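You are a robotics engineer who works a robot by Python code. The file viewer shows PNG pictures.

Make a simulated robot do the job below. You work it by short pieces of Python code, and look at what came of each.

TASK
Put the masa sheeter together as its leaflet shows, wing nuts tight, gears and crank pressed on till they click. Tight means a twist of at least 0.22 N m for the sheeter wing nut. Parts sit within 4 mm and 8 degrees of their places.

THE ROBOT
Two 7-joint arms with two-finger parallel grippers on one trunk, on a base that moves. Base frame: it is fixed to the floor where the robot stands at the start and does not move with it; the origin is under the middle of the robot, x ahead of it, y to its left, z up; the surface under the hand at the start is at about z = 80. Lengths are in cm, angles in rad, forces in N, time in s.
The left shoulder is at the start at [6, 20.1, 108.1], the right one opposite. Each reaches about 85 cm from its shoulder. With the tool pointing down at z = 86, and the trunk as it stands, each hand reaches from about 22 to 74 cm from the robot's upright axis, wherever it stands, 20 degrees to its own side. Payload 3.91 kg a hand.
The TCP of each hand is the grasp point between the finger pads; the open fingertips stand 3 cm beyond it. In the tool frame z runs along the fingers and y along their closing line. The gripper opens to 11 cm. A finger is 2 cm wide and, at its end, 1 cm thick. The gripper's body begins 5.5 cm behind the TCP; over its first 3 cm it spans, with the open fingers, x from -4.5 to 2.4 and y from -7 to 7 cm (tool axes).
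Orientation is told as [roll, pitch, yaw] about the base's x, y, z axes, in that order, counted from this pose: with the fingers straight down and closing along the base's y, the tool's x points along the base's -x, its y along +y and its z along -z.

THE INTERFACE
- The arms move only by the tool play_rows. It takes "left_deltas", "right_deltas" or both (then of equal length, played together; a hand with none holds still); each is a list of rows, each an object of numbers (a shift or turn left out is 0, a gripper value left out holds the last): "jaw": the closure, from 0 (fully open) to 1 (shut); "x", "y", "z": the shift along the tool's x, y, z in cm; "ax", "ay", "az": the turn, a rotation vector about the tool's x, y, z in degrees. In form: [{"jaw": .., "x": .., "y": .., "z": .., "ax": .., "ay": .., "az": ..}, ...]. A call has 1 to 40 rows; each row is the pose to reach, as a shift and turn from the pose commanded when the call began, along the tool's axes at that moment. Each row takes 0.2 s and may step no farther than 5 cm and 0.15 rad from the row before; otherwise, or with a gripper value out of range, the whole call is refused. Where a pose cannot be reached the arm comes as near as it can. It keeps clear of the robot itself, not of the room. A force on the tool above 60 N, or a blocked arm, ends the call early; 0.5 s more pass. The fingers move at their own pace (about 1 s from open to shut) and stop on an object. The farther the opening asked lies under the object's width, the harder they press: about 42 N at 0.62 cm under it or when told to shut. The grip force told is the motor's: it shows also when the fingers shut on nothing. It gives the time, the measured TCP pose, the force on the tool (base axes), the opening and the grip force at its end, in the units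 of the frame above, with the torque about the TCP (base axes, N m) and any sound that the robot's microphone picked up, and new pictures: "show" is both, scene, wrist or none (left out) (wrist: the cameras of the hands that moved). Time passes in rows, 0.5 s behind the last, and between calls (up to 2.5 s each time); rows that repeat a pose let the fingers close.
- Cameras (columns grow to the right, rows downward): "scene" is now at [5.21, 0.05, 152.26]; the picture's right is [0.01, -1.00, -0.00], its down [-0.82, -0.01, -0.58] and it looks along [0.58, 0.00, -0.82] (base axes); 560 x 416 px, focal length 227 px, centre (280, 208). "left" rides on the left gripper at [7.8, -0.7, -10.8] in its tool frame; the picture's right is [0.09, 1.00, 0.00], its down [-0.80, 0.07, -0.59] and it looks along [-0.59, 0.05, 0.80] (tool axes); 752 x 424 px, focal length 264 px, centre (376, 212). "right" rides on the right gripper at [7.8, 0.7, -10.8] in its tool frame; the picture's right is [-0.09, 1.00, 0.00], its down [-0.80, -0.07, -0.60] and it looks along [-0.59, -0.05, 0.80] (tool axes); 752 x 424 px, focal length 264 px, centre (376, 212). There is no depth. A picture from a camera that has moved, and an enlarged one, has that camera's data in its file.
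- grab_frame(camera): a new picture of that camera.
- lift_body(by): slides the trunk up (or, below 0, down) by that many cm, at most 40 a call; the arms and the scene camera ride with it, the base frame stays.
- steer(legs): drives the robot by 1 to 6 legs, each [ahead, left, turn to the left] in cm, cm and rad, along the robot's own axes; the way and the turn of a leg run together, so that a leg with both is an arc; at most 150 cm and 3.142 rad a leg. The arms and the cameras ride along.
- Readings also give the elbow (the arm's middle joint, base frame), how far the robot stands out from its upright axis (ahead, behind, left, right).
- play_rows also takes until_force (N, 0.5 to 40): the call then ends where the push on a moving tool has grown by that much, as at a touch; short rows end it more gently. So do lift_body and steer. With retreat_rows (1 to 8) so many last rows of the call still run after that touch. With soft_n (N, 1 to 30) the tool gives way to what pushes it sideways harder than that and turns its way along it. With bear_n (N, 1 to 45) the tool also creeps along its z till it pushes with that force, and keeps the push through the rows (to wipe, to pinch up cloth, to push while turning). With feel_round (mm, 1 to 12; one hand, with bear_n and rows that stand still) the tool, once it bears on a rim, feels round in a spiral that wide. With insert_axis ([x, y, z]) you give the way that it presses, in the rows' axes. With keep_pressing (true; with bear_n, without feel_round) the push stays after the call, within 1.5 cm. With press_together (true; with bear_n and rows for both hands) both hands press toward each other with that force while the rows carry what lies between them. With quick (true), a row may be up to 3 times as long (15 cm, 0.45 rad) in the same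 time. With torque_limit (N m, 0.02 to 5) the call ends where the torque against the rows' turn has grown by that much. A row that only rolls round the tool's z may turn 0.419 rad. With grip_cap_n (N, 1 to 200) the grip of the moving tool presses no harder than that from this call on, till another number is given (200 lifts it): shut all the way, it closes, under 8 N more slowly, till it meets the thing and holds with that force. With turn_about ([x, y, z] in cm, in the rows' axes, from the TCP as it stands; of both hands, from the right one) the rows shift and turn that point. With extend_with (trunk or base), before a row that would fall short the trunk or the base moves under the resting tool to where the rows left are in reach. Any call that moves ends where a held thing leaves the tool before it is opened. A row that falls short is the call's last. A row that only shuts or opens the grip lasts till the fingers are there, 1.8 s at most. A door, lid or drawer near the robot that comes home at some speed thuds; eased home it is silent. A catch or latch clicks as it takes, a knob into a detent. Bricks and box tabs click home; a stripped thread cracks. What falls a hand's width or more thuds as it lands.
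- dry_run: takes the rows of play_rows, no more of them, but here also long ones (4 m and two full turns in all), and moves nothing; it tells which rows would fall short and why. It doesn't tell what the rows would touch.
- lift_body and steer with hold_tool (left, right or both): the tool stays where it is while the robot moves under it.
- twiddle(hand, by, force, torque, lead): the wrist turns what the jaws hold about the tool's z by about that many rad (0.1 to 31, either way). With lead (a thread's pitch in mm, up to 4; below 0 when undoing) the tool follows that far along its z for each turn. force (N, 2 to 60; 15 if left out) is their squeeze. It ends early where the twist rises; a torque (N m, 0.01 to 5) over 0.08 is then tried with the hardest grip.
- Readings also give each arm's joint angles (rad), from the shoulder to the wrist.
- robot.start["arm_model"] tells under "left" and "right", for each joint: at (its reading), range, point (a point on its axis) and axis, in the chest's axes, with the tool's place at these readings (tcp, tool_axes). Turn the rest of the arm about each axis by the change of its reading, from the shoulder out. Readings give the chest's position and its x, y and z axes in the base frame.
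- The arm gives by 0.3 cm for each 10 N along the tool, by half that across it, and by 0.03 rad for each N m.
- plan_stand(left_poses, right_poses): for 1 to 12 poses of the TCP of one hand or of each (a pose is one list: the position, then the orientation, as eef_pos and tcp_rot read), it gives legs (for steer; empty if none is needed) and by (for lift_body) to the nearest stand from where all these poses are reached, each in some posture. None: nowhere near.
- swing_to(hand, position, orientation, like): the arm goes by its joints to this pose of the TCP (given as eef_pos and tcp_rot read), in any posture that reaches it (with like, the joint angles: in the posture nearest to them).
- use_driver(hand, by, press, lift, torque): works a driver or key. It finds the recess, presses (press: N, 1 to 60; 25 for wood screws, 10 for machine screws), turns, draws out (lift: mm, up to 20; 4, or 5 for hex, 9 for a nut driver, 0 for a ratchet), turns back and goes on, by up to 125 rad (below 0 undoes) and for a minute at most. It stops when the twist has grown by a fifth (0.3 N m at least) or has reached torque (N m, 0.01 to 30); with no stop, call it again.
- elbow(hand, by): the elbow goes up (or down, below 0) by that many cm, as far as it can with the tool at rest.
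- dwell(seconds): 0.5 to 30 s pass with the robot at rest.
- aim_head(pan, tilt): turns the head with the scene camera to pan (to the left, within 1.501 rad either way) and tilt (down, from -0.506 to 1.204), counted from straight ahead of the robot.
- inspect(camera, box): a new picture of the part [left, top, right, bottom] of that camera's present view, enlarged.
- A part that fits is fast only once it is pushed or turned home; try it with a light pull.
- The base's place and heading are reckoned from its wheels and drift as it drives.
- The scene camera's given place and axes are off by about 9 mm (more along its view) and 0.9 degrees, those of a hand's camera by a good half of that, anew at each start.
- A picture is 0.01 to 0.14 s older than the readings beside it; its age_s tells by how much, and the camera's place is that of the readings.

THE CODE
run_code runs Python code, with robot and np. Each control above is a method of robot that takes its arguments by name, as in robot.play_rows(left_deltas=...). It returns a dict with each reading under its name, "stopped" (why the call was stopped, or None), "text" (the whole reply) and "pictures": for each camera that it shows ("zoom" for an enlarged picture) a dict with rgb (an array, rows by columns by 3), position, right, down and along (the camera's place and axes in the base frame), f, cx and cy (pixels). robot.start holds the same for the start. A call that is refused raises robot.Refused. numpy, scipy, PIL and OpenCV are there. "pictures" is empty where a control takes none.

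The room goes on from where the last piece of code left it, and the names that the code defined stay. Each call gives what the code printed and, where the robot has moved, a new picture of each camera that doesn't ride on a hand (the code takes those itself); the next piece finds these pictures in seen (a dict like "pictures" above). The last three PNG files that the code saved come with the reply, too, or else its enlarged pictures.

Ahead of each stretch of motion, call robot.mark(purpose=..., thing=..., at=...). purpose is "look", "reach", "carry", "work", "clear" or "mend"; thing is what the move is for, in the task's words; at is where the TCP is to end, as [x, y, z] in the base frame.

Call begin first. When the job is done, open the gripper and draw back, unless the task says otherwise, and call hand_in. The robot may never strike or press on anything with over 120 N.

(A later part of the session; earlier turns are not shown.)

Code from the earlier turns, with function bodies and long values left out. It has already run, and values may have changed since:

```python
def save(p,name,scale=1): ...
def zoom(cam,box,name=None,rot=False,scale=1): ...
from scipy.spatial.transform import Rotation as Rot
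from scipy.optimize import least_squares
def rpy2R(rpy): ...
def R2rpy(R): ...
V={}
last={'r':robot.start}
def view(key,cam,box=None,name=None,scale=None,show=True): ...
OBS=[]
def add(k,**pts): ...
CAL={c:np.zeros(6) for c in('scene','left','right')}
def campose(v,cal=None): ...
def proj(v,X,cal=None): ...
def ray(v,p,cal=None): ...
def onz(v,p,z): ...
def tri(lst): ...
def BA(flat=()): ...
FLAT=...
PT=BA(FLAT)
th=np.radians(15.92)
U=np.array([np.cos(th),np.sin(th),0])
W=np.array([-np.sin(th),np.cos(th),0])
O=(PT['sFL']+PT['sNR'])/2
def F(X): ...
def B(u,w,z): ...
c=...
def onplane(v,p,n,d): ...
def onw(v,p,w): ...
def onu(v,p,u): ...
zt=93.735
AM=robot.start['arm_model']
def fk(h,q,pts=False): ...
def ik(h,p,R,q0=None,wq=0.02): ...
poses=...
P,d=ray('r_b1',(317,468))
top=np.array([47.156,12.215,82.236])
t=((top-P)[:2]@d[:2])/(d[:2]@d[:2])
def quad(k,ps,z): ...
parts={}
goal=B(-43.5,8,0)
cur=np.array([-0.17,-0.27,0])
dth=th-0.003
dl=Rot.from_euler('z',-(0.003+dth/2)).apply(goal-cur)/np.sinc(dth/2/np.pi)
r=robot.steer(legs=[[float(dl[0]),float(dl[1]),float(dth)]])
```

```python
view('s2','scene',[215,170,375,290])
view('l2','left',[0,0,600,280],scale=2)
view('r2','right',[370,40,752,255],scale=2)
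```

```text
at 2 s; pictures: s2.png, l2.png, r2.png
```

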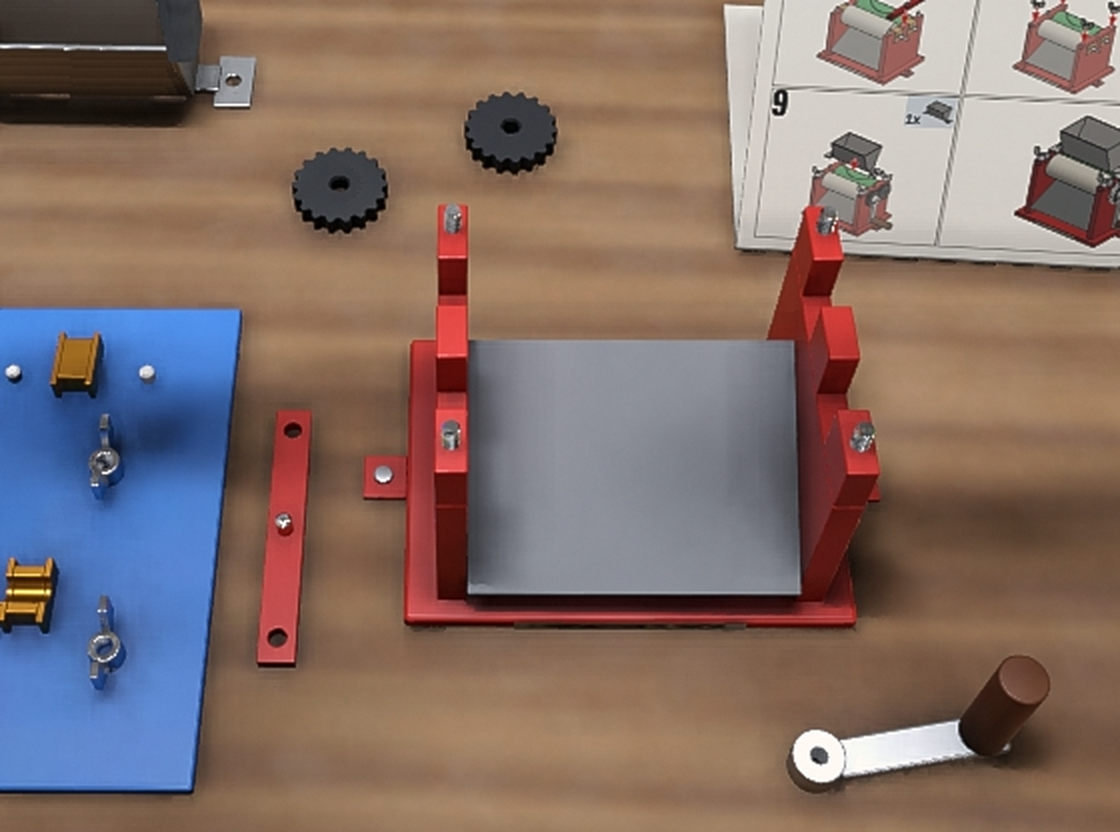

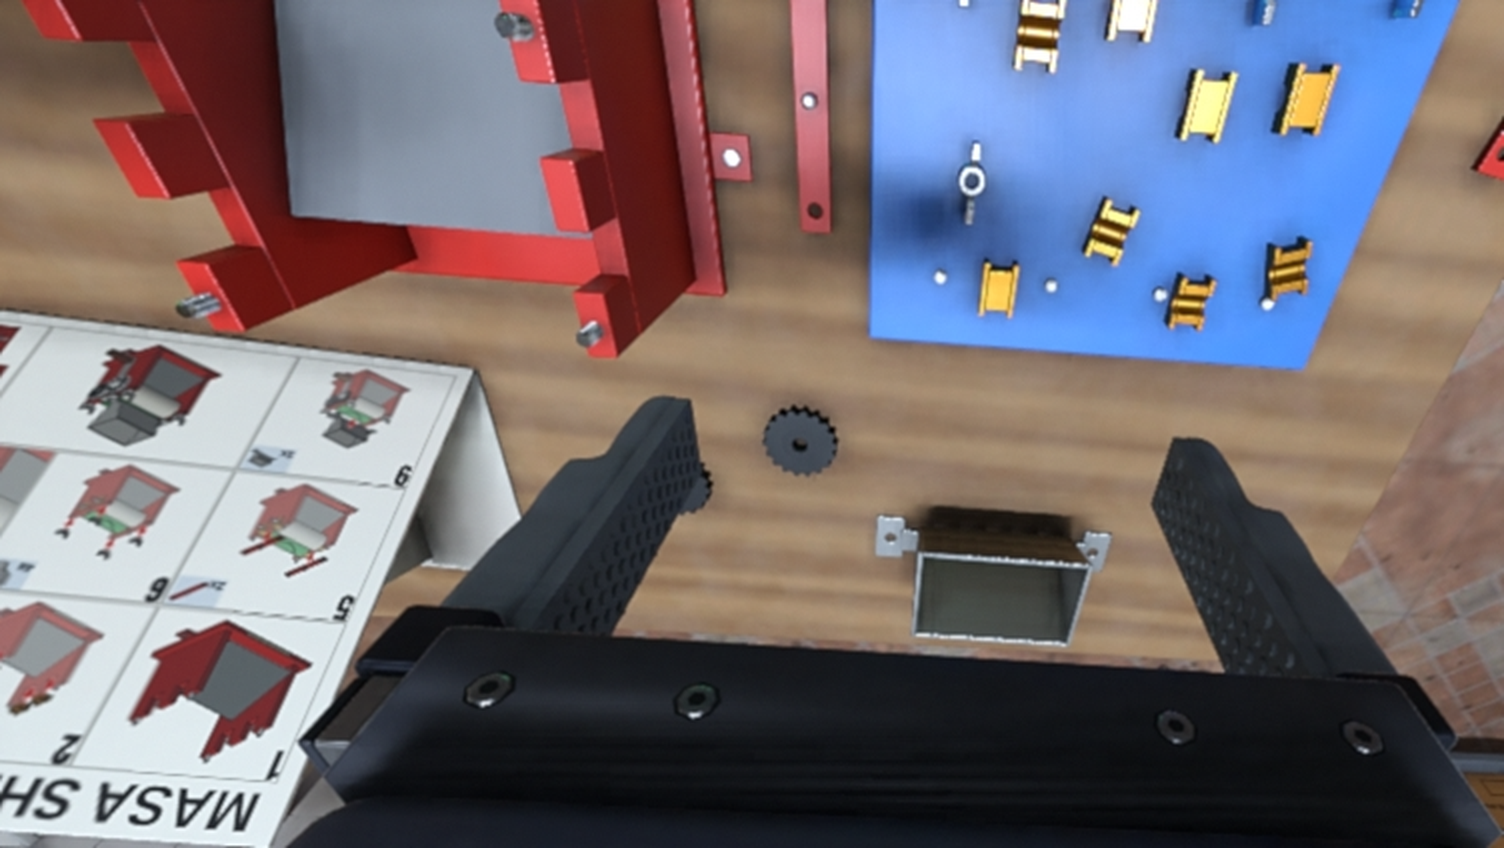

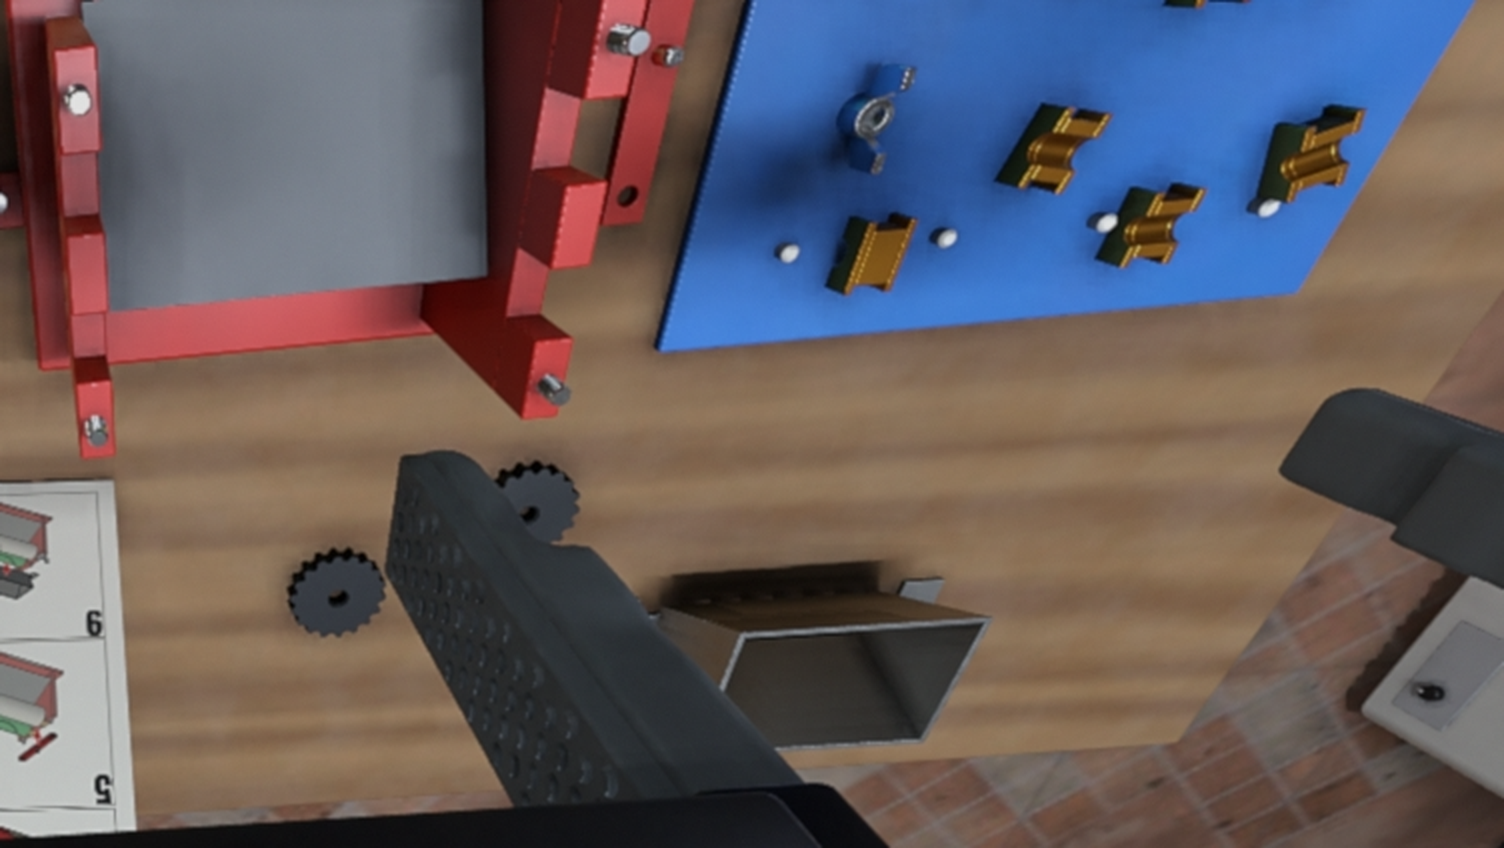

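```python
view('lt1','left',[215,135,340,205])
view('lt2','left',[415,150,540,220])
view('rt','right',[225,145,525,235])
```

```text
at 2 s; pictures: lt1.png, lt2.png, rt.png
```

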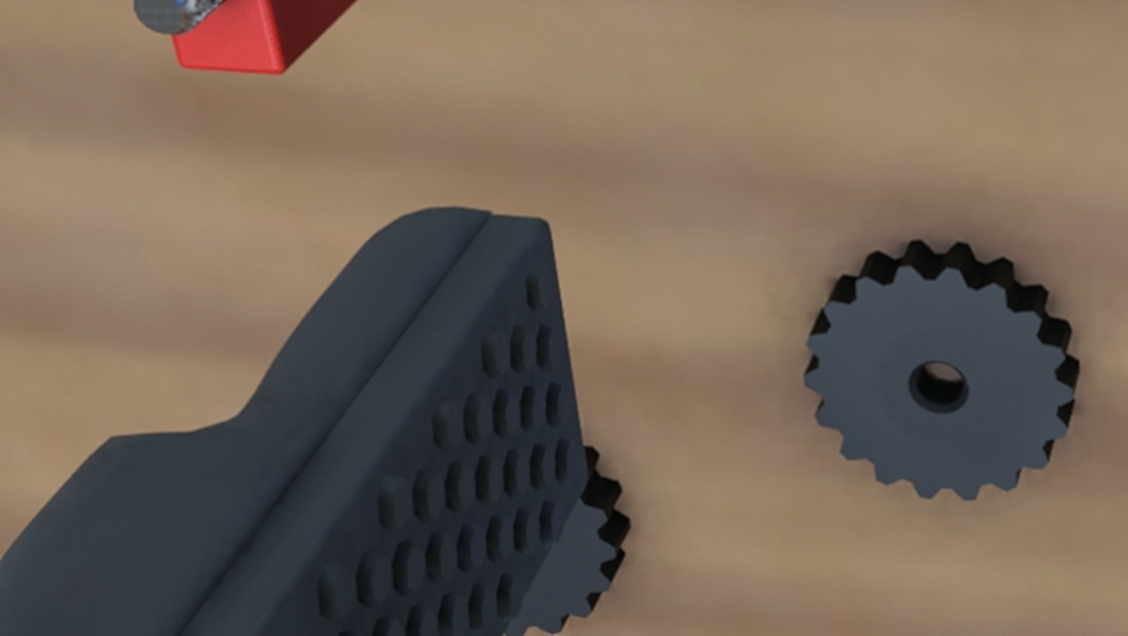

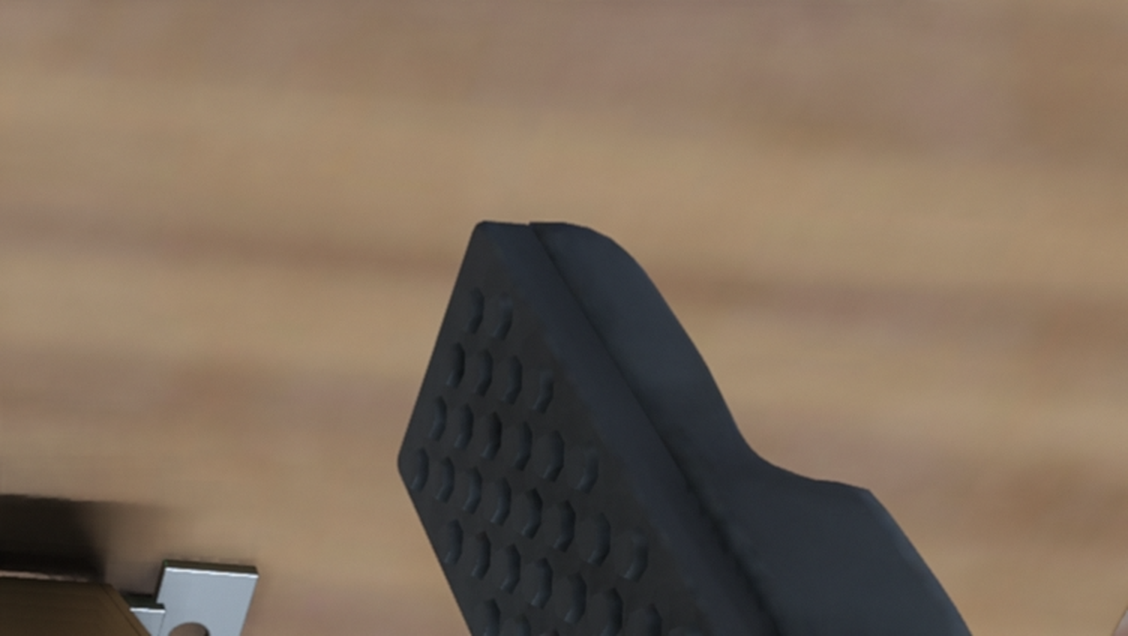

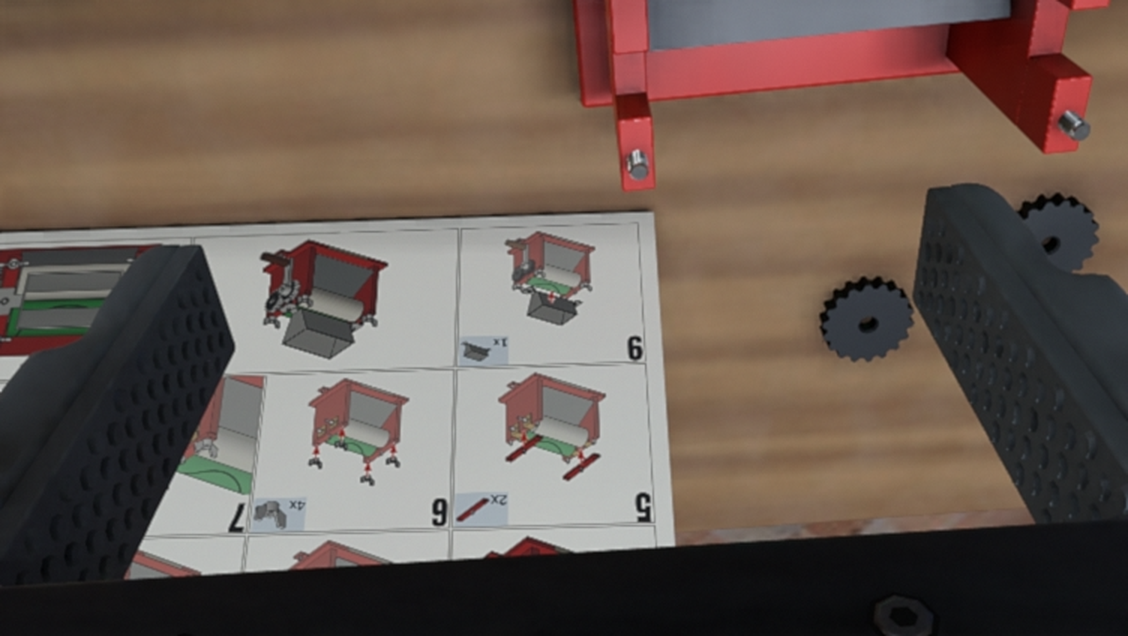

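```python
for k,v in V.items():
    first = k in ('s_fr','l_fr','r_fr','s_mat','l_mat','r_mat','s_ro','r_ro','l_cr','l_b1','r_b1','l_ho','s0','s_low')
    v['ep']=0 if first else 1; v['rd']=robot.start if first else last['r']; v['t']=v['rd']['t']
def tcp(h,rd=None):
    rd=rd or last['r']; return np.array(rd[h+'_eef_pos'],float), rpy2R(rd[h+'_tcp_rot'])
HE={}
for k in ['l_fr','l2','r_fr','r2']:
    v=V[k]; p,R=tcp(v['cam'],v['rd']); print(k,R.T@(v['P']-p),(R.T@v['R']).T.ravel())
    HE.setdefault(v['cam'],[]).append((R.T@(v['P']-p),R.T@v['R']))
HE={c:(np.mean([a for a,b in l],0),Rot.from_matrix([b for a,b in l]).mean().as_matrix()) for c,l in HE.items()}
add('s2',g1=(339,184),g2=(511,127),p1=(147,372),p2=(13,371),mFR=(241,310),mNR=(193,790),b1F=(293,430),b1N=(277,637),b1P=(283,520),lug=(383,474),n1=(103,463),n2=(104,649),crank=(819,755),cNL=(468,594),cNR=(801,594),cFR=(795,340),hR=(233,80),
    LN_no=(434,475),LN_ni=(467,475),RN_no=(879,474),RN_ni=(846,474),RM_ni=(828,360),RM_no=(860,360),RM_fi=(820,307),RM_fo=(850,307),LM_no=(437,360),LM_ni=(467,360),htop=(1024,680))
add('l2',g1=(800,444),p1=(940,278),p2=(1051,286),p3=(1160,295),p4=(1268,304),mFR=(871,336),mFL=(1305,368),b1F=(815,211),b1P=(809,101),lug=(732,157),n1=(971,181),cFR=(291,215),hR=(890,537),hL=(1093,551),RM_no=(93,120),RM_fo=(137,198),LM_ni=(541,158),LM_no=(573,160),LM_fi=(559,231),LM_fo=(590,232),sFL=(586,339),sNL=(507,26),sFR=(186,308))
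add('r2',g1=(529,512),g2=(338,597),p1=(789,254),p2=(946,238),p3=(1105,222),p4=(1268,208),mFR=(659,349),mFL=(1297,292),b1F=(627,196),b1P=(675,56),n1=(875,117),sNL=(637,41),sNR=(77,100),sFL=(560,395),sFR=(97,436),LM_no=(608,182),LM_fo=(588,265),LM_fi=(551,269),LM_ni=(568,185),RM_no=(65,237),RM_ni=(104,233),RM_fo=(71,315),RM_fi=(107,312))
add('l_ho',g1=(343,252),g2=(132,377),hR=(590,381),hL=(1032,323))
add('l_cr',crank=(758,220),htop=(143,468)); add('r_fr',htop=(131,207))
EP={0:np.array([O[0],O[1],th]),1:np.array([O[0],O[1],th])}
NZ={}
def Rz(a): return np.array([[np.cos(a),-np.sin(a),0],[np.sin(a),np.cos(a),0],[0,0,1]])
def campose(v,cal=None,ep=None,nz=None):
    c=(cal or CAL)[v['cam']]; e=(ep or EP)[v['ep']]
    P,R=v['P']+v['R']@c[:3], v['R']@Rot.from_rotvec(c[3:]).as_matrix()
    Q=Rz(-e[2]); P=Q@(P-np.array([e[0],e[1],0])); R=Q@R
    n=(nz if nz is not None else NZ).get((v['cam'],v['t']))
    if n is not None: P=P+n[:3]; R=Rot.from_rotvec(n[3:]).as_matrix()@R
    return P,R
def pj(v,P,R,X):
    q=(np.asarray(X,float)-P)@R
    return np.stack([v['cx']+v['f']*q[...,0]/q[...,2],v['cy']+v['f']*q[...,1]/q[...,2]],-1)
def proj(v,X):
    if isinstance(v,str): v=V[v]
    return pj(v,*campose(v),X)
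def ray(v,p):
    if isinstance(v,str): v=V[v]
    P,R=campose(v); d=R@np.array([(p[0]-v['cx'])/v['f'],(p[1]-v['cy'])/v['f'],1]); return P,d/np.linalg.norm(d)
def camtool(h,cal=None):
    c=(cal or CAL)[h]; p,R=HE[h]; return p+R@c[:3], R@Rot.from_rotvec(c[3:]).as_matrix()
TIP=[('lt1',(549,220),1,-1),('lt1',(588,480),-1,-1),('lt2',(478,221),1,1),('lt2',(396,463),-1,1),('rt',(202,245),1,-1),('rt',(236,348),-1,-1),('rt',(928,189),1,1),('rt',(913,299),-1,1)]
def BA():
    names=sorted({n for _,n,_ in OBS if sum(1 for o in OBS if o[1]==n)>1})
    X0=np.array([tri([(k,p) for k,m,p in OBS if m==n]) for n in names]); idx={n:i for i,n in enumerate(names)}
    byv={}
    for k,n,p in OBS:
        if n in idx: byv.setdefault(k,[]).append((n,p))
    cams=['scene','left','right']; nk=sorted({(V[k]['cam'],V[k]['t']) for k in byv}); eps=sorted(EP)
    sig={'scene':[.5,.5,.8,.01,.01,.01],'left':[.3,.3,.45,.006,.006,.006],'right':[.3,.3,.45,.006,.006,.006]}
    def un(x):
        cal={c:x[6*i:6*i+6] for i,c in enumerate(cams)}; j=18
        ep={e:x[j+3*i:j+3*i+3] for i,e in enumerate(eps)}; j+=3*len(eps)
        nz={k:x[j+6*i:j+6*i+6] for i,k in enumerate(nk)}; j+=6*len(nk)
        return cal,ep,nz,x[j:j+2],x[j+2:].reshape(-1,3)
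    def res(x):
        cal,ep,nz,tp,X=un(x); r=[]
        for k,l in byv.items():
            r.append(((pj(V[k],*campose(V[k],cal,ep,nz),X[[idx[n] for n,p in l]])-np.array([p for n,p in l]))/1.2).ravel())
        for k,p,sx,sy in TIP: r.append((pj(V[k],*camtool(V[k]['cam'],cal),[sx*tp[0],sy*5.495,tp[1]])-p)/3)
        r.append(np.array([(tp[0]-1)/.1,(tp[1]-3)/.05]))
        r+=[cal[c]/np.array(sig[c]) for c in cams]+[nz[k]/np.array([.04,.04,.04,.0015,.0015,.0015]) for k in nk]
        for g in FLAT:
            z=np.array([X[idx[n],2] for n in g]); r.append((z-z.mean())/0.02)
        g=lambda n:X[idx[n]]
        r.append(np.array([sum(g(n)[0] for n in('RM_ni','RM_no','RM_fi','RM_fo','LM_no','LM_ni','LM_fi','LM_fo')),sum(g(n)[1] for n in('RM_ni','RM_no','RM_fi','RM_fo','LM_no','LM_ni','LM_fi','LM_fo')),
           sum(g(n)[0] for n in('RM_ni','RM_no','RM_fi','RM_fo','RN_no','RN_ni','sNR'))-sum(g(n)[0] for n in('LM_no','LM_ni','LM_fi','LM_fo','LN_no','LN_ni','sNL'))])/.01)
        return np.concatenate(r)
    x0=np.concatenate([CAL[c] for c in cams]+[EP[e] for e in eps]+[NZ.get(k,np.zeros(6)) for k in nk]+[[1,3]]+[X0.ravel()])
    s=least_squares(res,x0,loss='soft_l1',x_scale='jac',max_nfev=40)
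    cal,ep,nz,tp,X=un(s.x); CAL.update(cal); EP.update(ep); NZ.update(nz)
    ob=[(k,n) for k,l in byv.items() for n,p in l]; r=s.fun[:2*len(ob)].reshape(-1,2)*1.2
    print('rms',np.sqrt((r**2).mean()),[(o,e.round(1)) for o,e in zip(ob,r) if np.abs(e).max()>2.5]); print(CAL,EP,tp,'tipres',3*s.fun[2*len(ob):2*len(ob)+16]); 
    for k in nk: print(k,nz[k][:3],nz[k][3:]*1000)
    return {n:X[idx[n]] for n in names}
PF=BA()
for n,x in PF.items(): print(n,x)
```

```text
l_fr [  7.6    -0.831 -10.909] [ 0.089  0.996 -0.002 -0.802  0.07  -0.594 -0.591  0.054  0.805]
l2 [  7.737  -0.602 -11.003] [ 0.088  0.996 -0.    -0.802  0.071 -0.593 -0.591  0.053  0.805]
r_fr [  8.002   0.673 -10.793] [-0.089  0.996  0.001 -0.801 -0.071 -0.595 -0.593 -0.054  0.804]
r2 [  7.89    0.66  -10.889] [-0.087  0.996 -0.003 -0.801 -0.071 -0.595 -0.593 -0.05   0.804]
rms 0.7257532875167241 [(('s_fr', 'cFR'), array([-0.5, -2.5])), (('l_fr', 'RN_ni'), array([ 3.8, -0.9]))]
{'scene': array([-0.183,  0.169,  0.792,  0.008, -0.005, -0.008]), 'left': array([ 0.226, -0.302,  0.155, -0.003,  0.   ,  0.   ]), 'right': array([ 0.033,  0.232,  0.304,  0.004,  0.004, -0.006])} {0: array([ 60.295, -12.59 ,   0.283]), 1: array([ 60.085, -12.487,   0.28 ])} [0.946 2.993] tipres [ 0.14  -1.576 -0.23  -0.711 -0.436  0.58   0.832  0.643  0.609 -0.199  0.81  -0.4   -0.229  1.543 -0.942  1.552]
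('left', 0.0) [ 0.023  0.009 -0.005] [-0.427  0.015 -0.278]
('left', 2.1) [ 0.009 -0.017  0.01 ] [ 0.004 -0.718  0.925]
('right', 0.0) [0.001 0.001 0.018] [ 0.577 -0.36   0.191]
('right', 2.1) [-0.033 -0.001 -0.022] [-0.818  1.286  0.371]
('scene', 0.0) [-0.024 -0.011 -0.012] [-0.809 -0.148 -0.238]
('scene', 2.1) [0.019 0.018 0.01 ] [0.718 0.194 0.421]
LM_fi [ 1.367  7.89  93.294]
LM_fo [ 1.371  9.194 93.298]
LM_ni [-1.371  7.919 93.299]
LM_no [-1.371  9.209 93.308]
LN_ni [-7.009  7.903 93.292]
LN_no [-6.99   9.246 93.299]
RM_fi [ 1.359 -7.9   93.293]
RM_fo [ 1.358 -9.228 93.292]
RM_ni [-1.36  -7.862 93.3  ]
RM_no [-1.351 -9.223 93.293]
RN_ni [-7.001 -7.852 93.307]
RN_no [-6.983 -9.194 93.293]
b1F [ 2.431 16.815 80.147]
b1N [-8.849 16.833 80.148]
b1P [-3.261 16.853 81.274]
b2F [-3.702 56.574 80.145]
b2P [-9.261 57.629 81.108]
cFR [ 2.988 -7.864 87.961]
cNL [-7.562  7.756 82.43 ]
cNR [-7.571 -7.818 82.472]
crank [-14.665  -8.024  81.021]
g1 [18.324 15.157 80.59 ]
g2 [22.799  5.208 80.466]
hL [27.197 39.163 79.904]
hR [27.145 22.088 79.677]
htop [-13.343 -15.801  86.824]
lug [-0.028 12.064 79.981]
mFL [10.019 50.301 79.981]
mFR [ 9.938 20.19  79.98 ]
mNR [-16.004  20.214  79.977]
n1 [-0.132 26.049 81.335]
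n2 [-9.836 24.755 81.34 ]
n3 [-10.283  39.669  81.343]
n4 [-11.12   46.898  81.341]
p1 [ 5.576 24.633 80.739]
p2 [ 5.555 31.684 80.738]
p3 [ 5.548 38.713 80.735]
p4 [ 5.613 45.775 80.741]
sFL [ 5.618  8.561 94.638]
sFR [ 5.548 -8.579 94.583]
sNL [-5.665  8.557 94.639]
sNR [-5.69  -8.579 94.643]
at 2 s; pictures: none, as the robot has not moved
```

```python
from scipy.interpolate import PchipInterpolator
from scipy.spatial.transform import Slerp
def toF(p,R=None):
    e=EP[1]; Q=Rz(-e[2]); q=Q@(np.asarray(p,float)-np.array([e[0],e[1],0])); return q if R is None else (q,Q@R)
def toB(p,R=None):
    e=EP[1]; Q=Rz(e[2]); q=Q@np.asarray(p,float)+np.array([e[0],e[1],0]); return q if R is None else (q,Q@R)
def pose(h): return toF(*tcp(h))
def RD(yaw_deg): return rpy2R([0,0,np.radians(yaw_deg)])
def mark(purpose,thing,at): robot.mark(purpose=purpose,thing=thing,at=[round(float(x),2) for x in toB(at)])
def jaw(wd): return float(np.clip(1-wd/11.0,0,1))
JW={'left':11.,'right':11.}
def path(p0,R0,wps,R1=None,step=3.6,rstep=0.13,blend=4.0,rwin=(0,1),n=None,nmin=2):
    # polyline with rounded corners, eased speed; the turn runs along with it
    P=[np.array(p0,float)]+[np.array(w,float) for w in wps]; pts=[P[0]]
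    for i in range(1,len(P)-1):
        a,b,c=P[i-1],P[i],P[i+1]; la,lc=np.linalg.norm(b-a),np.linalg.norm(c-b)
        bl=blend[i-1] if np.ndim(blend) else blend
        da=min(bl,la*(1 if i==1 else .5)); dc=min(bl,lc*(1 if i==len(P)-2 else .5))
        s,e=b+(a-b)*da/max(la,1e-9),b+(c-b)*dc/max(lc,1e-9)
        pts+=[(1-t)**2*s+2*t*(1-t)*b+t*t*e for t in np.linspace(0,1,15)]
    pts.append(P[-1]); pts=np.array(pts); L=np.r_[0,np.cumsum(np.linalg.norm(np.diff(pts,axis=0),axis=1)+1e-9)]
    R1=R0 if R1 is None else R1; rv=Rot.from_matrix(R1@R0.T).as_rotvec(); ang=np.linalg.norm(rv)
    def prof(t,a=0.25):
        vm=1/(1-a); return np.where(t<a,vm*t*t/(2*a),np.where(t>1-a,1-vm*(1-t)**2/(2*a),vm*(t-a/2)))
    if n is None: n=int(max(nmin,np.ceil(L[-1]/step*1.34),np.ceil(ang/rstep*1.34/(rwin[1]-rwin[0])),np.ceil(np.sqrt(L[-1])*1.6)))
    t=np.arange(1,n+1)/n; s=prof(t)*L[-1]; sr=prof(np.clip((t-rwin[0])/(rwin[1]-rwin[0]),0,1))
    return [(np.array([np.interp(x,L,pts[:,k]) for k in range(3)]),Rot.from_rotvec(rv*y).as_matrix()@R0) for x,y in zip(s,sr)]
def torows(p0,R0,seq,jaws=None):
    rows=[]
    for i,(p,R) in enumerate(seq):
        d=R0.T@(p-p0); a=np.degrees(Rot.from_matrix(R0.T@R).as_rotvec())
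        row=dict(x=float(d[0]),y=float(d[1]),z=float(d[2]),ax=float(a[0]),ay=float(a[1]),az=float(a[2]))
        if jaws is not None and jaws[i] is not None: row['jaw']=jaw(jaws[i])
        rows.append(row)
    return rows
LOG=[]
def brief(r,h):
    p,R=pose(h); extra=[l for l in r['text'].split('\n') if not l.startswith(('left_','right_','t:','trunk','robot x','stands','chest','head pan'))]
    print(f"t={r['t']} {h} F={p.round(2)} rpy={np.degrees(R2rpy(R)).round(1)} w={r[h+'_gripper_width']} g={r[h+'_grasp_force']} f={(Rz(-EP[1][2])@np.array(r[h+'_force'])).round(1)} m={(Rz(-EP[1][2])@np.array(r[h+'_moment'])).round(2)} q={r[h+'_joint angles']} stop={r['stopped']} {extra}")
def play(h,rows,**kw):
    r=robot.play_rows(**{h+'_deltas':rows},**kw); last['r']=r; LOG.append((h,rows,kw,r['text'])); brief(r,h); return r
def go(h,wps,R1=None,width=None,wwin=(0,0.6),dry=False,base=None,kw={},**pk):
    p0,R0=base or pose(h); seq=path(p0,R0,wps,R1,**pk); jaws=None
    if width is not None:
        t=np.arange(1,len(seq)+1)/len(seq); jaws=[None if x<=wwin[0] else width for x in t]
    rows=torows(p0,R0,seq,jaws)
    if dry: print(len(rows),robot.dry_run(**{h+'_deltas':rows})['text']); return
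    if width is not None: JW[h]=width
    return play(h,rows,**kw)
_view=view
def view(key,cam,box=None,name=None,scale=None,show=True):
    v=_view(key,cam,box,name,scale,show); v['ep']=1; v['rd']=last['r']; v['t']=last['r']['t']; return v
def quad(k,ps,z):
    X=np.array([onz(k,p,z) for p in ps]); cen=X.mean(0); d=(X[3]-X[0])+(X[2]-X[1]); return cen,np.degrees(np.arctan2(d[1],d[0]))
for n,ps in dict(L1=[(318,246),(365,238),(381,312),(335,321)],L2=[(487,418),(531,418),(526,480),(486,479)],L3=[(607,470),(651,464),(654,520),(614,527)],L4=[(706,413),(750,394),(770,449),(728,464)],
   U1=[(409,184),(459,172),(473,253),(426,265)],U2=[(539,262),(587,252),(594,326),(548,335)],U3=[(657,218),(708,206),(712,284),(665,296)],U4=[(377,516),(416,508),(427,562),(390,569)]).items():
    parts[n]=quad('l_mat',ps,81.6); print(n,parts[n])
print(pose('left'),pose('right'))
c,y=parts['L1']; tgt=np.array([c[0],c[1],88.0])
go('left',[tgt+[0,0,6],tgt],RD(y),width=3.4,dry=True)
mark('reach','lower bearing half',[c[0],c[1],83.8])
r=go('left',[tgt+[0,0,6],tgt],RD(y),width=3.4,blend=6)
v=view('a1','left',scale=2); print(v['read'].keys()); p,R=tcp('left'); print(R.T@(v['P']-p),(R.T@v['R']).T.ravel())
```

```text
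L1 (array([-7.098, 28.771, 81.6  ]), np.float64(-0.905969606230064))
L2 (array([ 2.052, 34.589, 81.6  ]), np.float64(-11.047163549228317))
L3 (array([ 5.777, 40.576, 81.6  ]), np.float64(1.134050826544939))
L4 (array([ 3.319, 46.018, 81.6  ]), np.float64(19.784285736133942))
U1 (array([-8.67 , 33.291, 81.6  ]), np.float64(1.2439945445967953))
U2 (array([-4.604, 38.297, 81.6  ]), np.float64(0.577078789345591))
U3 (array([-5.339, 43.621, 81.6  ]), np.float64(3.280889042010639))
U4 (array([ 5.903, 28.317, 81.6  ]), np.float64(-0.9288004044438047))
(array([  1.49 ,  24.085, 113.11 ]), array([[-1.   ,  0.013, -0.001],
       [ 0.013,  1.   ,  0.001],
       [ 0.001,  0.001, -1.   ]])) (array([ -2.881, -10.632, 121.07 ]), array([[-1.   ,  0.016, -0.004],
       [ 0.016,  1.   , -0.001],
       [ 0.004, -0.001, -1.   ]]))
11 every row is in reach
t=5.5 left F=[-7.26 28.59 88.19] rpy=[ 0.   0.  -0.8] w=3.41 g=0.0 f=[-0.4 -0.5 -0.9] m=[ 0.02 -0.05 -0.07] q=[-0.127, 0.527, -0.18, 2.194, -0.583, 0.487, 0.499] stop=None ["left joints allow a turn about the tool's z of: [4.014, -4.014]"]
dict_keys(['stopped', 'text', 'taken'])
[  7.759  -0.633 -10.93 ] [ 0.088  0.996  0.001 -0.801  0.071 -0.595 -0.593  0.052  0.804]
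at 6 s; pictures: scene, a1.png
```

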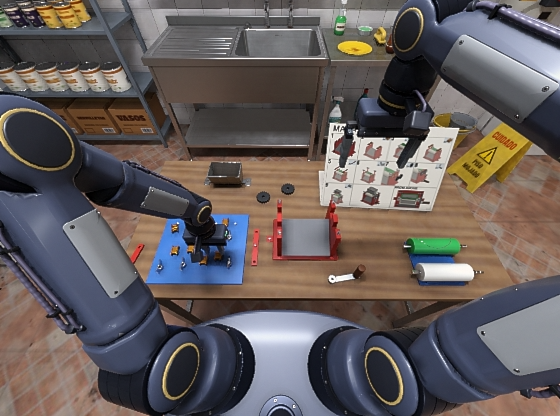

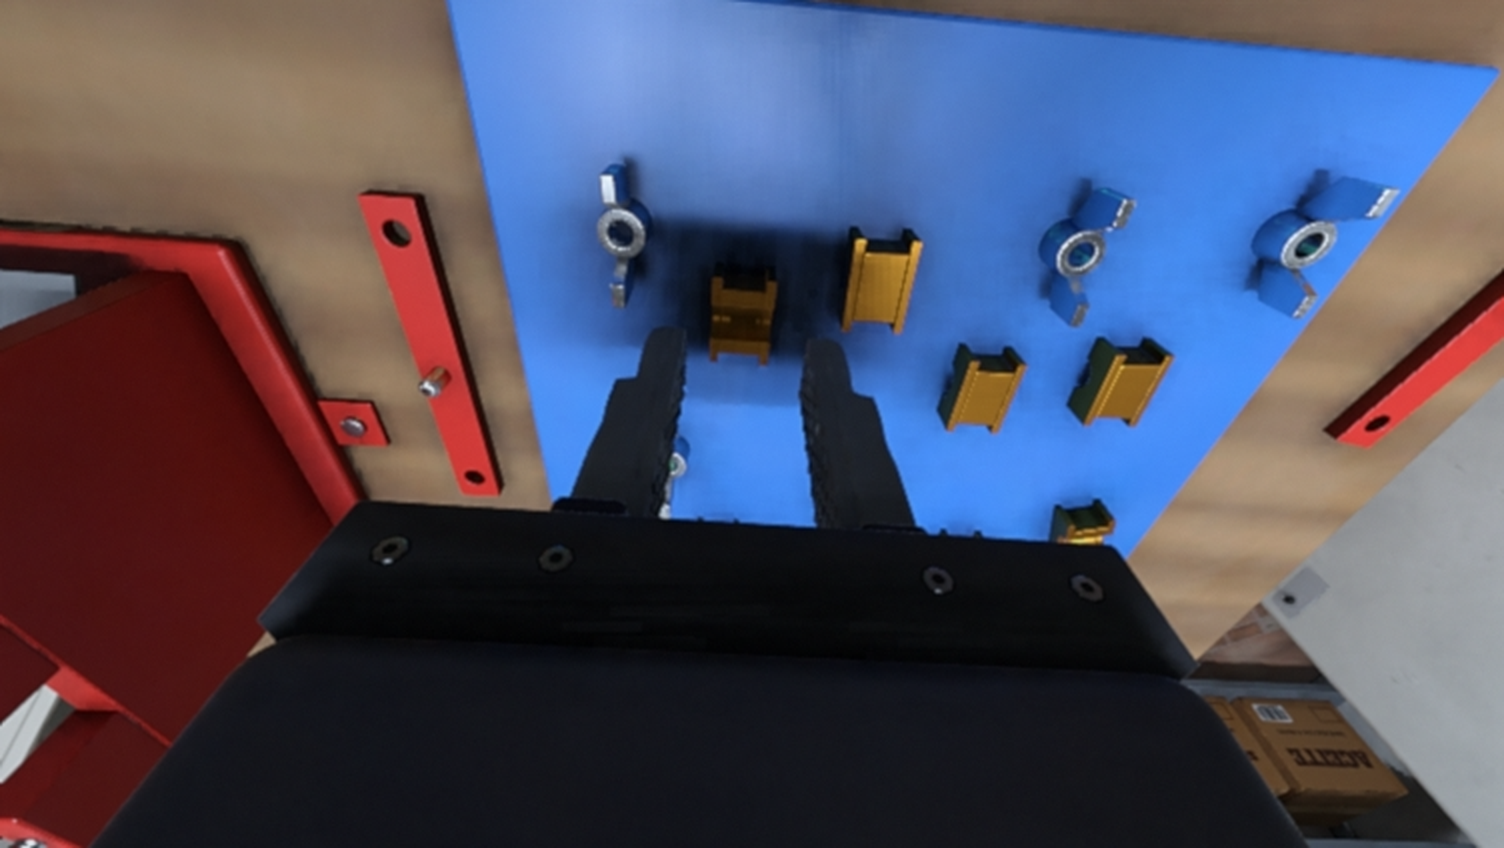

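```python
view('a2','left',[285,75,475,205],scale=2)
view('a3','left',[160,85,330,255],scale=2)
view('a4','left',[490,80,720,230],scale=2)
```

```text
at 6 s; pictures: a2.png, a3.png, a4.png
```

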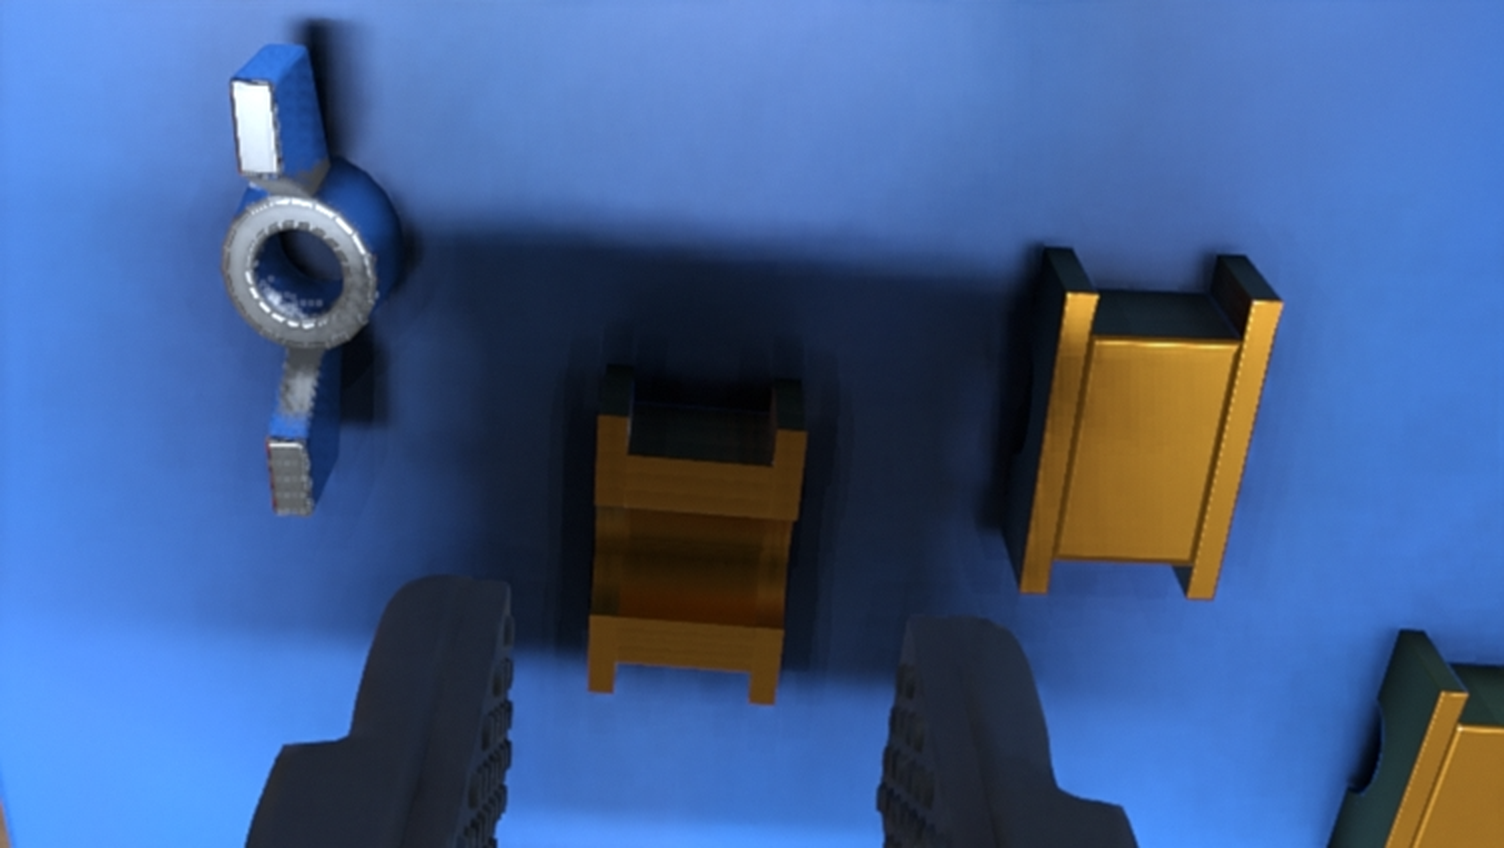

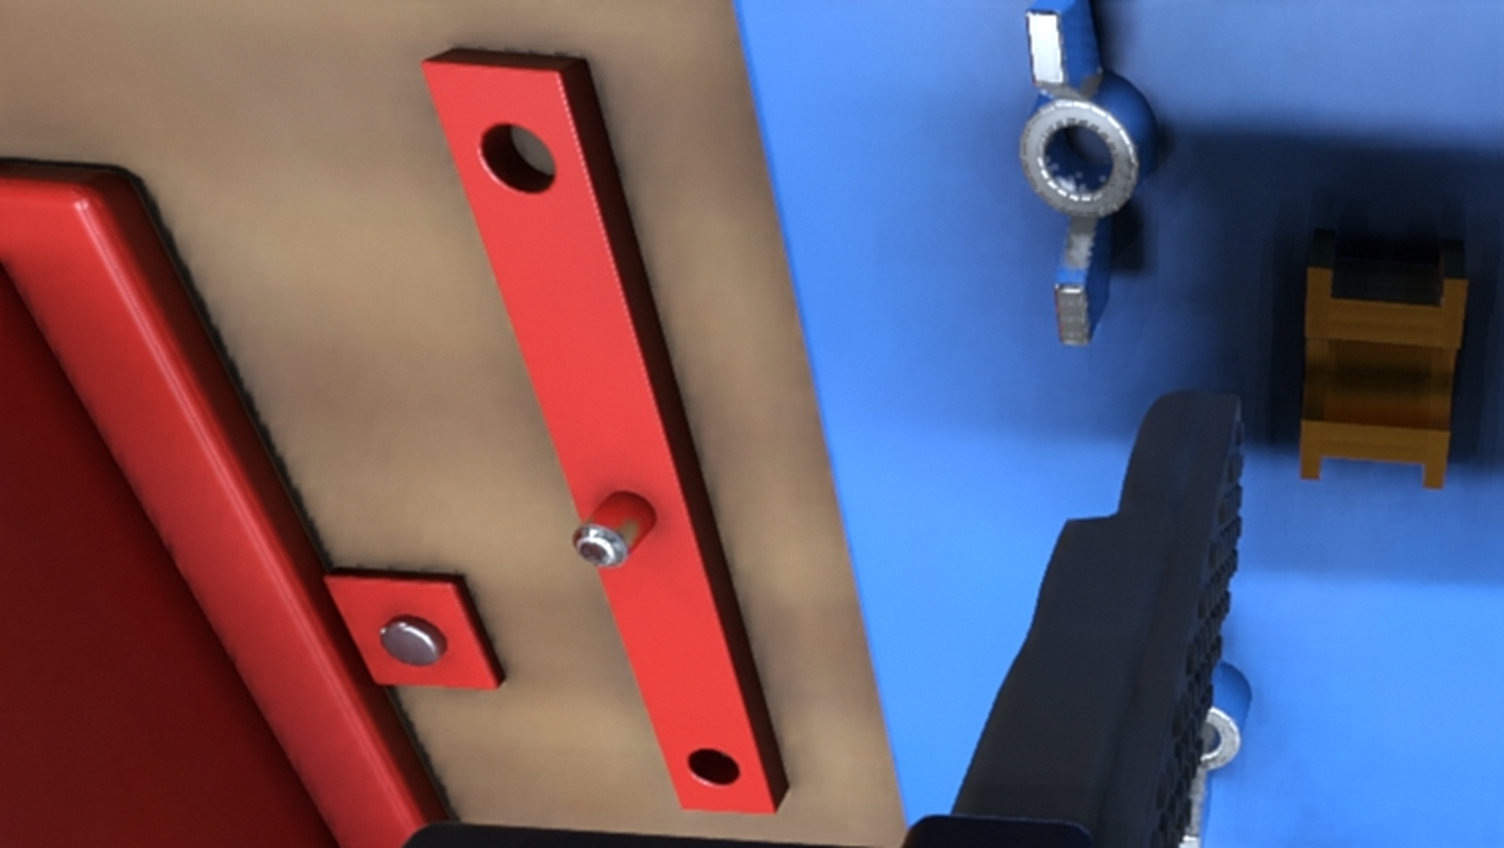

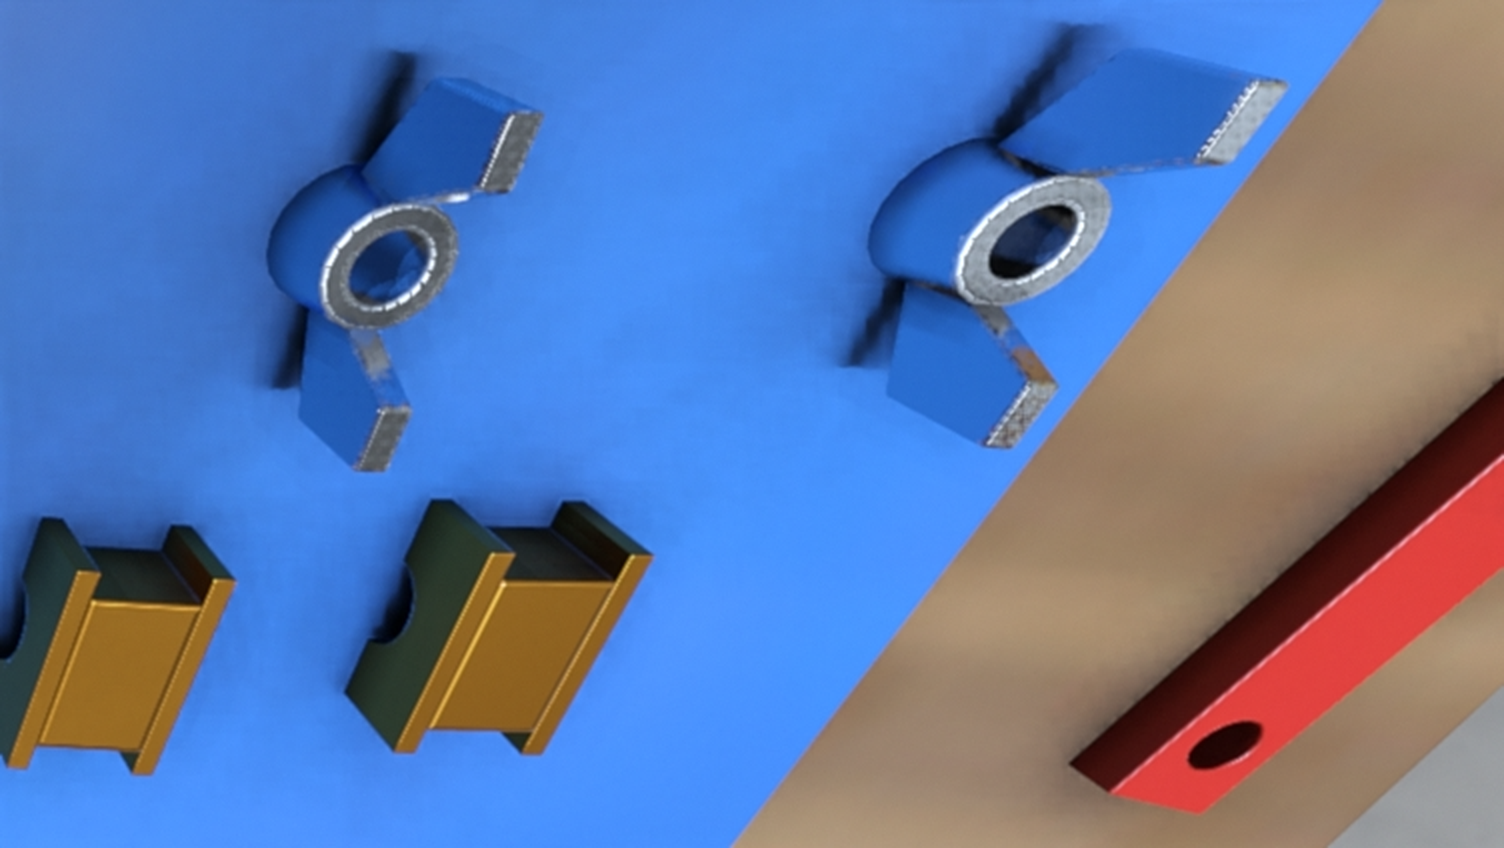

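```python
HE['left']=(np.array([7.76,-0.68,-10.87]),HE['left'][1]); HE['right']=(np.array([7.82,0.68,-10.85]),HE['right'][1])
add('a2',n2=(300,272),L1a=(598,416),L1b=(807,432),L1c=(775,704),L1d=(588,691),U1a=(1065,292),U1b=(1283,301),U1c=(1213,599),U1d=(1020,592))
add('a3',b1N=(518,158),b1F=(713,767),b1P=(599,548),lug=(410,641))
add('a4',n3=(391,265),n4=(1034,241),b2F=(1224,745),U3a=(494,553),U3b=(654,555),U3c=(542,754),U3d=(394,752),U2a=(78,571),U2b=(236,580),U2c=(152,774),U2d=(5,768))
add('l_b1',L1a=(356,322),L1b=(485,296),L1c=(528,510),L1d=(405,533),U1a=(610,149),U1b=(744,113),U1c=(786,342),U1d=(657,373),U2a=(969,366),U2b=(1103,337),U2c=(1120,545),U2d=(995,571))
add('r_b1',L1a=(357,316),L1b=(476,280),L1c=(469,447),L1d=(356,485),U1a=(619,134),U1b=(746,85),U1c=(737,265),U1d=(616,311),U2a=(897,255),U2b=(1024,211),U2c=(1001,384),U2d=(879,425))
add('l_mat',U3a=(657,218),U3b=(708,206),U3c=(712,284),U3d=(665,296))
add('a1',mNL=(1499,70)); add('s_mat',mNL=(282,726))
FLAT.append([a+b for a in('L1','U1','U2','U3') for b in 'abcd'])
PF=BA()
for n in ['L1','U1','U2','U3']:
    X=np.array([PF[n+b] for b in 'abcd']); d=X[3]-X[0]+X[2]-X[1]; print(n,X.mean(0),np.degrees(np.arctan2(d[1],d[0])),[round(np.linalg.norm(X[i]-X[i-1]),2) for i in range(4)])
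for n in ['n1','n2','n3','n4','b1N','b1F','b1P','mNL','mFR','LM_no','sNL','sNR','p1']: print(n,PF[n])
def vert(k,p,top):
    P,d=ray(k,p); t=((top-P)[:2]@d[:2])/(d[:2]@d[:2]); return P+t*d
print('bottom',vert('a4',(345,692),PF['U3d']),vert('a4',(431,499),PF['U3a']),'bar bottom',vert('a4',(1070,764),onz('a4',(1110,792),PF['b2F'][2])))
def campose_tool(k):
    v=V[k]; P,R=campose(v); pc,Rc=camtool(v['cam']); Rt=R@Rc.T; return P-Rt@pc,Rt
print(campose_tool('a2'),pose('left'))
```

```text
rms 0.7645154967578522 [(('s_fr', 'cFR'), array([-0.5, -2.8])), (('l_fr', 'RN_ni'), array([ 4. , -1.1])), (('r_b1', 'L1b'), array([ 0.6, -3.8]))]
{'scene': array([-0.246,  0.09 ,  0.99 ,  0.009, -0.003, -0.005]), 'left': array([ 0.205, -0.208,  0.133, -0.004, -0.001,  0.002]), 'right': array([ 0.043,  0.118,  0.242,  0.002,  0.002, -0.003])} {0: array([ 60.125, -12.577,   0.28 ]), 1: array([ 60.07 , -12.546,   0.277])} [0.947 2.993] tipres [ 0.085  0.688  0.502  1.211 -0.341 -0.556  1.317 -0.37  -0.63  -0.277  0.066 -0.522 -1.223 -0.672 -1.589 -0.43 ]
('left', 0.0) [-0.01  -0.03   0.003] [-0.646  0.791 -1.402]
('left', 2.1) [-0.004 -0.138  0.023] [-0.842 -0.398 -0.211]
('left', 5.5) [-0.015  0.039 -0.102] [1.264 0.16  0.065]
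('right', 0.0) [0.039 0.038 0.028] [ 1.304 -1.207  0.308]
('right', 2.1) [ 0.001  0.001 -0.006] [-0.466  0.241  0.311]
('scene', 0.0) [-0.021 -0.004 -0.015] [-0.394 -0.146 -0.009]
('scene', 2.1) [0.019 0.01  0.013] [0.331 0.092 0.129]
L1 [-7.037 28.574 82.063] -0.5776735072580704 [np.float64(3.19), np.float64(2.1), np.float64(3.19), np.float64(2.08)]
U1 [-8.641 33.083 82.064] 2.004320149246238 [np.float64(3.18), np.float64(2.1), np.float64(3.19), np.float64(2.09)]
U2 [-4.572 38.054 82.063] 0.495681540644705 [np.float64(3.19), np.float64(2.11), np.float64(3.17), np.float64(2.1)]
U3 [-5.291 43.319 82.064] 3.1496203993921243 [np.float64(3.18), np.float64(2.07), np.float64(3.18), np.float64(2.09)]
n1 [-0.127 25.873 81.759]
n2 [-9.745 24.589 81.766]
n3 [-10.211  39.425  81.772]
n4 [-11.027  46.589  81.77 ]
b1N [-8.785 16.719 80.561]
b1F [ 2.425 16.7   80.559]
b1P [-3.21  16.751 81.689]
mNL [-15.898  49.902  80.458]
mFR [ 9.884 20.063 80.399]
LM_no [-1.363  9.153 93.609]
sNL [-5.63   8.499 94.926]
sNR [-5.656 -8.529 94.933]
p1 [ 5.548 24.474 81.154]
bottom [-3.652 42.368 80.602] [-6.805 42.186 80.573] bar bottom [-2.674 55.127 79.836]
(array([-7.328, 28.703, 88.162]), array([[-1.   ,  0.011,  0.002],
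       [ 0.011,  1.   , -0.   ],
       [-0.002, -0.   , -1.   ]])) (array([-7.334, 28.621, 88.19 ]), array([[-1.   ,  0.011,  0.   ],
       [ 0.011,  1.   ,  0.   ],
       [ 0.   ,  0.   , -1.   ]]))
at 6 s; pictures: none, as the robot has not moved
```

```python
class Seq:
    def __init__(s,h,base=None):
        s.h=h; s.p0,s.R0=base or pose(h); s.p,s.R=s.p0.copy(),s.R0.copy(); s.seq=[]; s.j=[]
    def to(s,wps,R=None,width=None,w0=0,**pk):
        q=path(s.p,s.R,wps,R,**pk); s.seq+=q; s.j+=[width if (i+1)/len(q)>w0 else None for i in range(len(q))]; s.p,s.R=q[-1]; return s
    def by(s,d,**k): return s.to([s.p+np.array(d,float)],**k)
    def grip(s,w): s.seq.append((s.p,s.R)); s.j.append(w); return s
    def wait(s,n=1):
        for i in range(n): s.grip(None)
        return s
    def rows(s): return torows(s.p0,s.R0,s.seq,s.j)
    def run(s,**kw): return play(s.h,s.rows(),**kw)
    def dry(s): print(len(s.seq),robot.dry_run(**{s.h+'_deltas':s.rows()})['text'])
def both(a,b,dry=False,**kw):
    n=max(len(a.seq),len(b.seq)); a.wait(n-len(a.seq)); b.wait(n-len(b.seq)); d={a.h+'_deltas':a.rows(),b.h+'_deltas':b.rows()}
    if dry: print(n,robot.dry_run(**d)['text']); return
    r=robot.play_rows(**d,**kw); last['r']=r; LOG.append(('both',d,kw,r['text'])); brief(r,a.h); brief(r,b.h); return r
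for p in [(129,336),(193,321),(675,213)]: print('green',onz('s_ro',p,83.0))
for p in [(754,187),(692,208),(235,386)]: print('white r',onz('r_ro',p,83.0))
ZT=93.62; WW=8.5; US=2.63
base=campose_tool('a2')
s=Seq('left',base).to([[-7.04,28.575,86.0],[-7.04,28.575,84.25]],RD(-0.6),blend=1).grip(0)
mark('reach','lower bearing half',[-7.04,28.575,84.25]); s.run()
a=Seq('left',(s.p,s.R)).to([[-7.04,27.5,95],[-5,20,102],[US,-WW,102],[US,-WW,98.1]],RD(0),blend=[6,6,3.5])
b=Seq('right').to([[-4,-42,112],[-4,-42,93]],RD(90),width=6.8,blend=14,n=16)
both(a,b,dry=True)
```

```text
green [ -4.086 -32.331  83.   ]
green [ -4.065 -34.728  83.   ]
green [ -4.1   -53.299  83.   ]
white r [-12.79  -32.379  83.   ]
white r [-12.88  -34.775  83.   ]
white r [-12.838 -54.541  83.   ]
t=7.6 left F=[-7.07 28.62 84.21] rpy=[ 0.1 -0.1 -0.6] w=0.0 g=31.8 f=[-0.3  0.3  0.7] m=[ 0.01 -0.01 -0.02] q=[-0.134, 0.667, -0.234, 2.176, -0.628, 0.356, 0.546] stop=None ["left joints allow a turn about the tool's z of: [4.014, -4.189]"]
20 every row is in reach
at 8 s; pictures: scene
```

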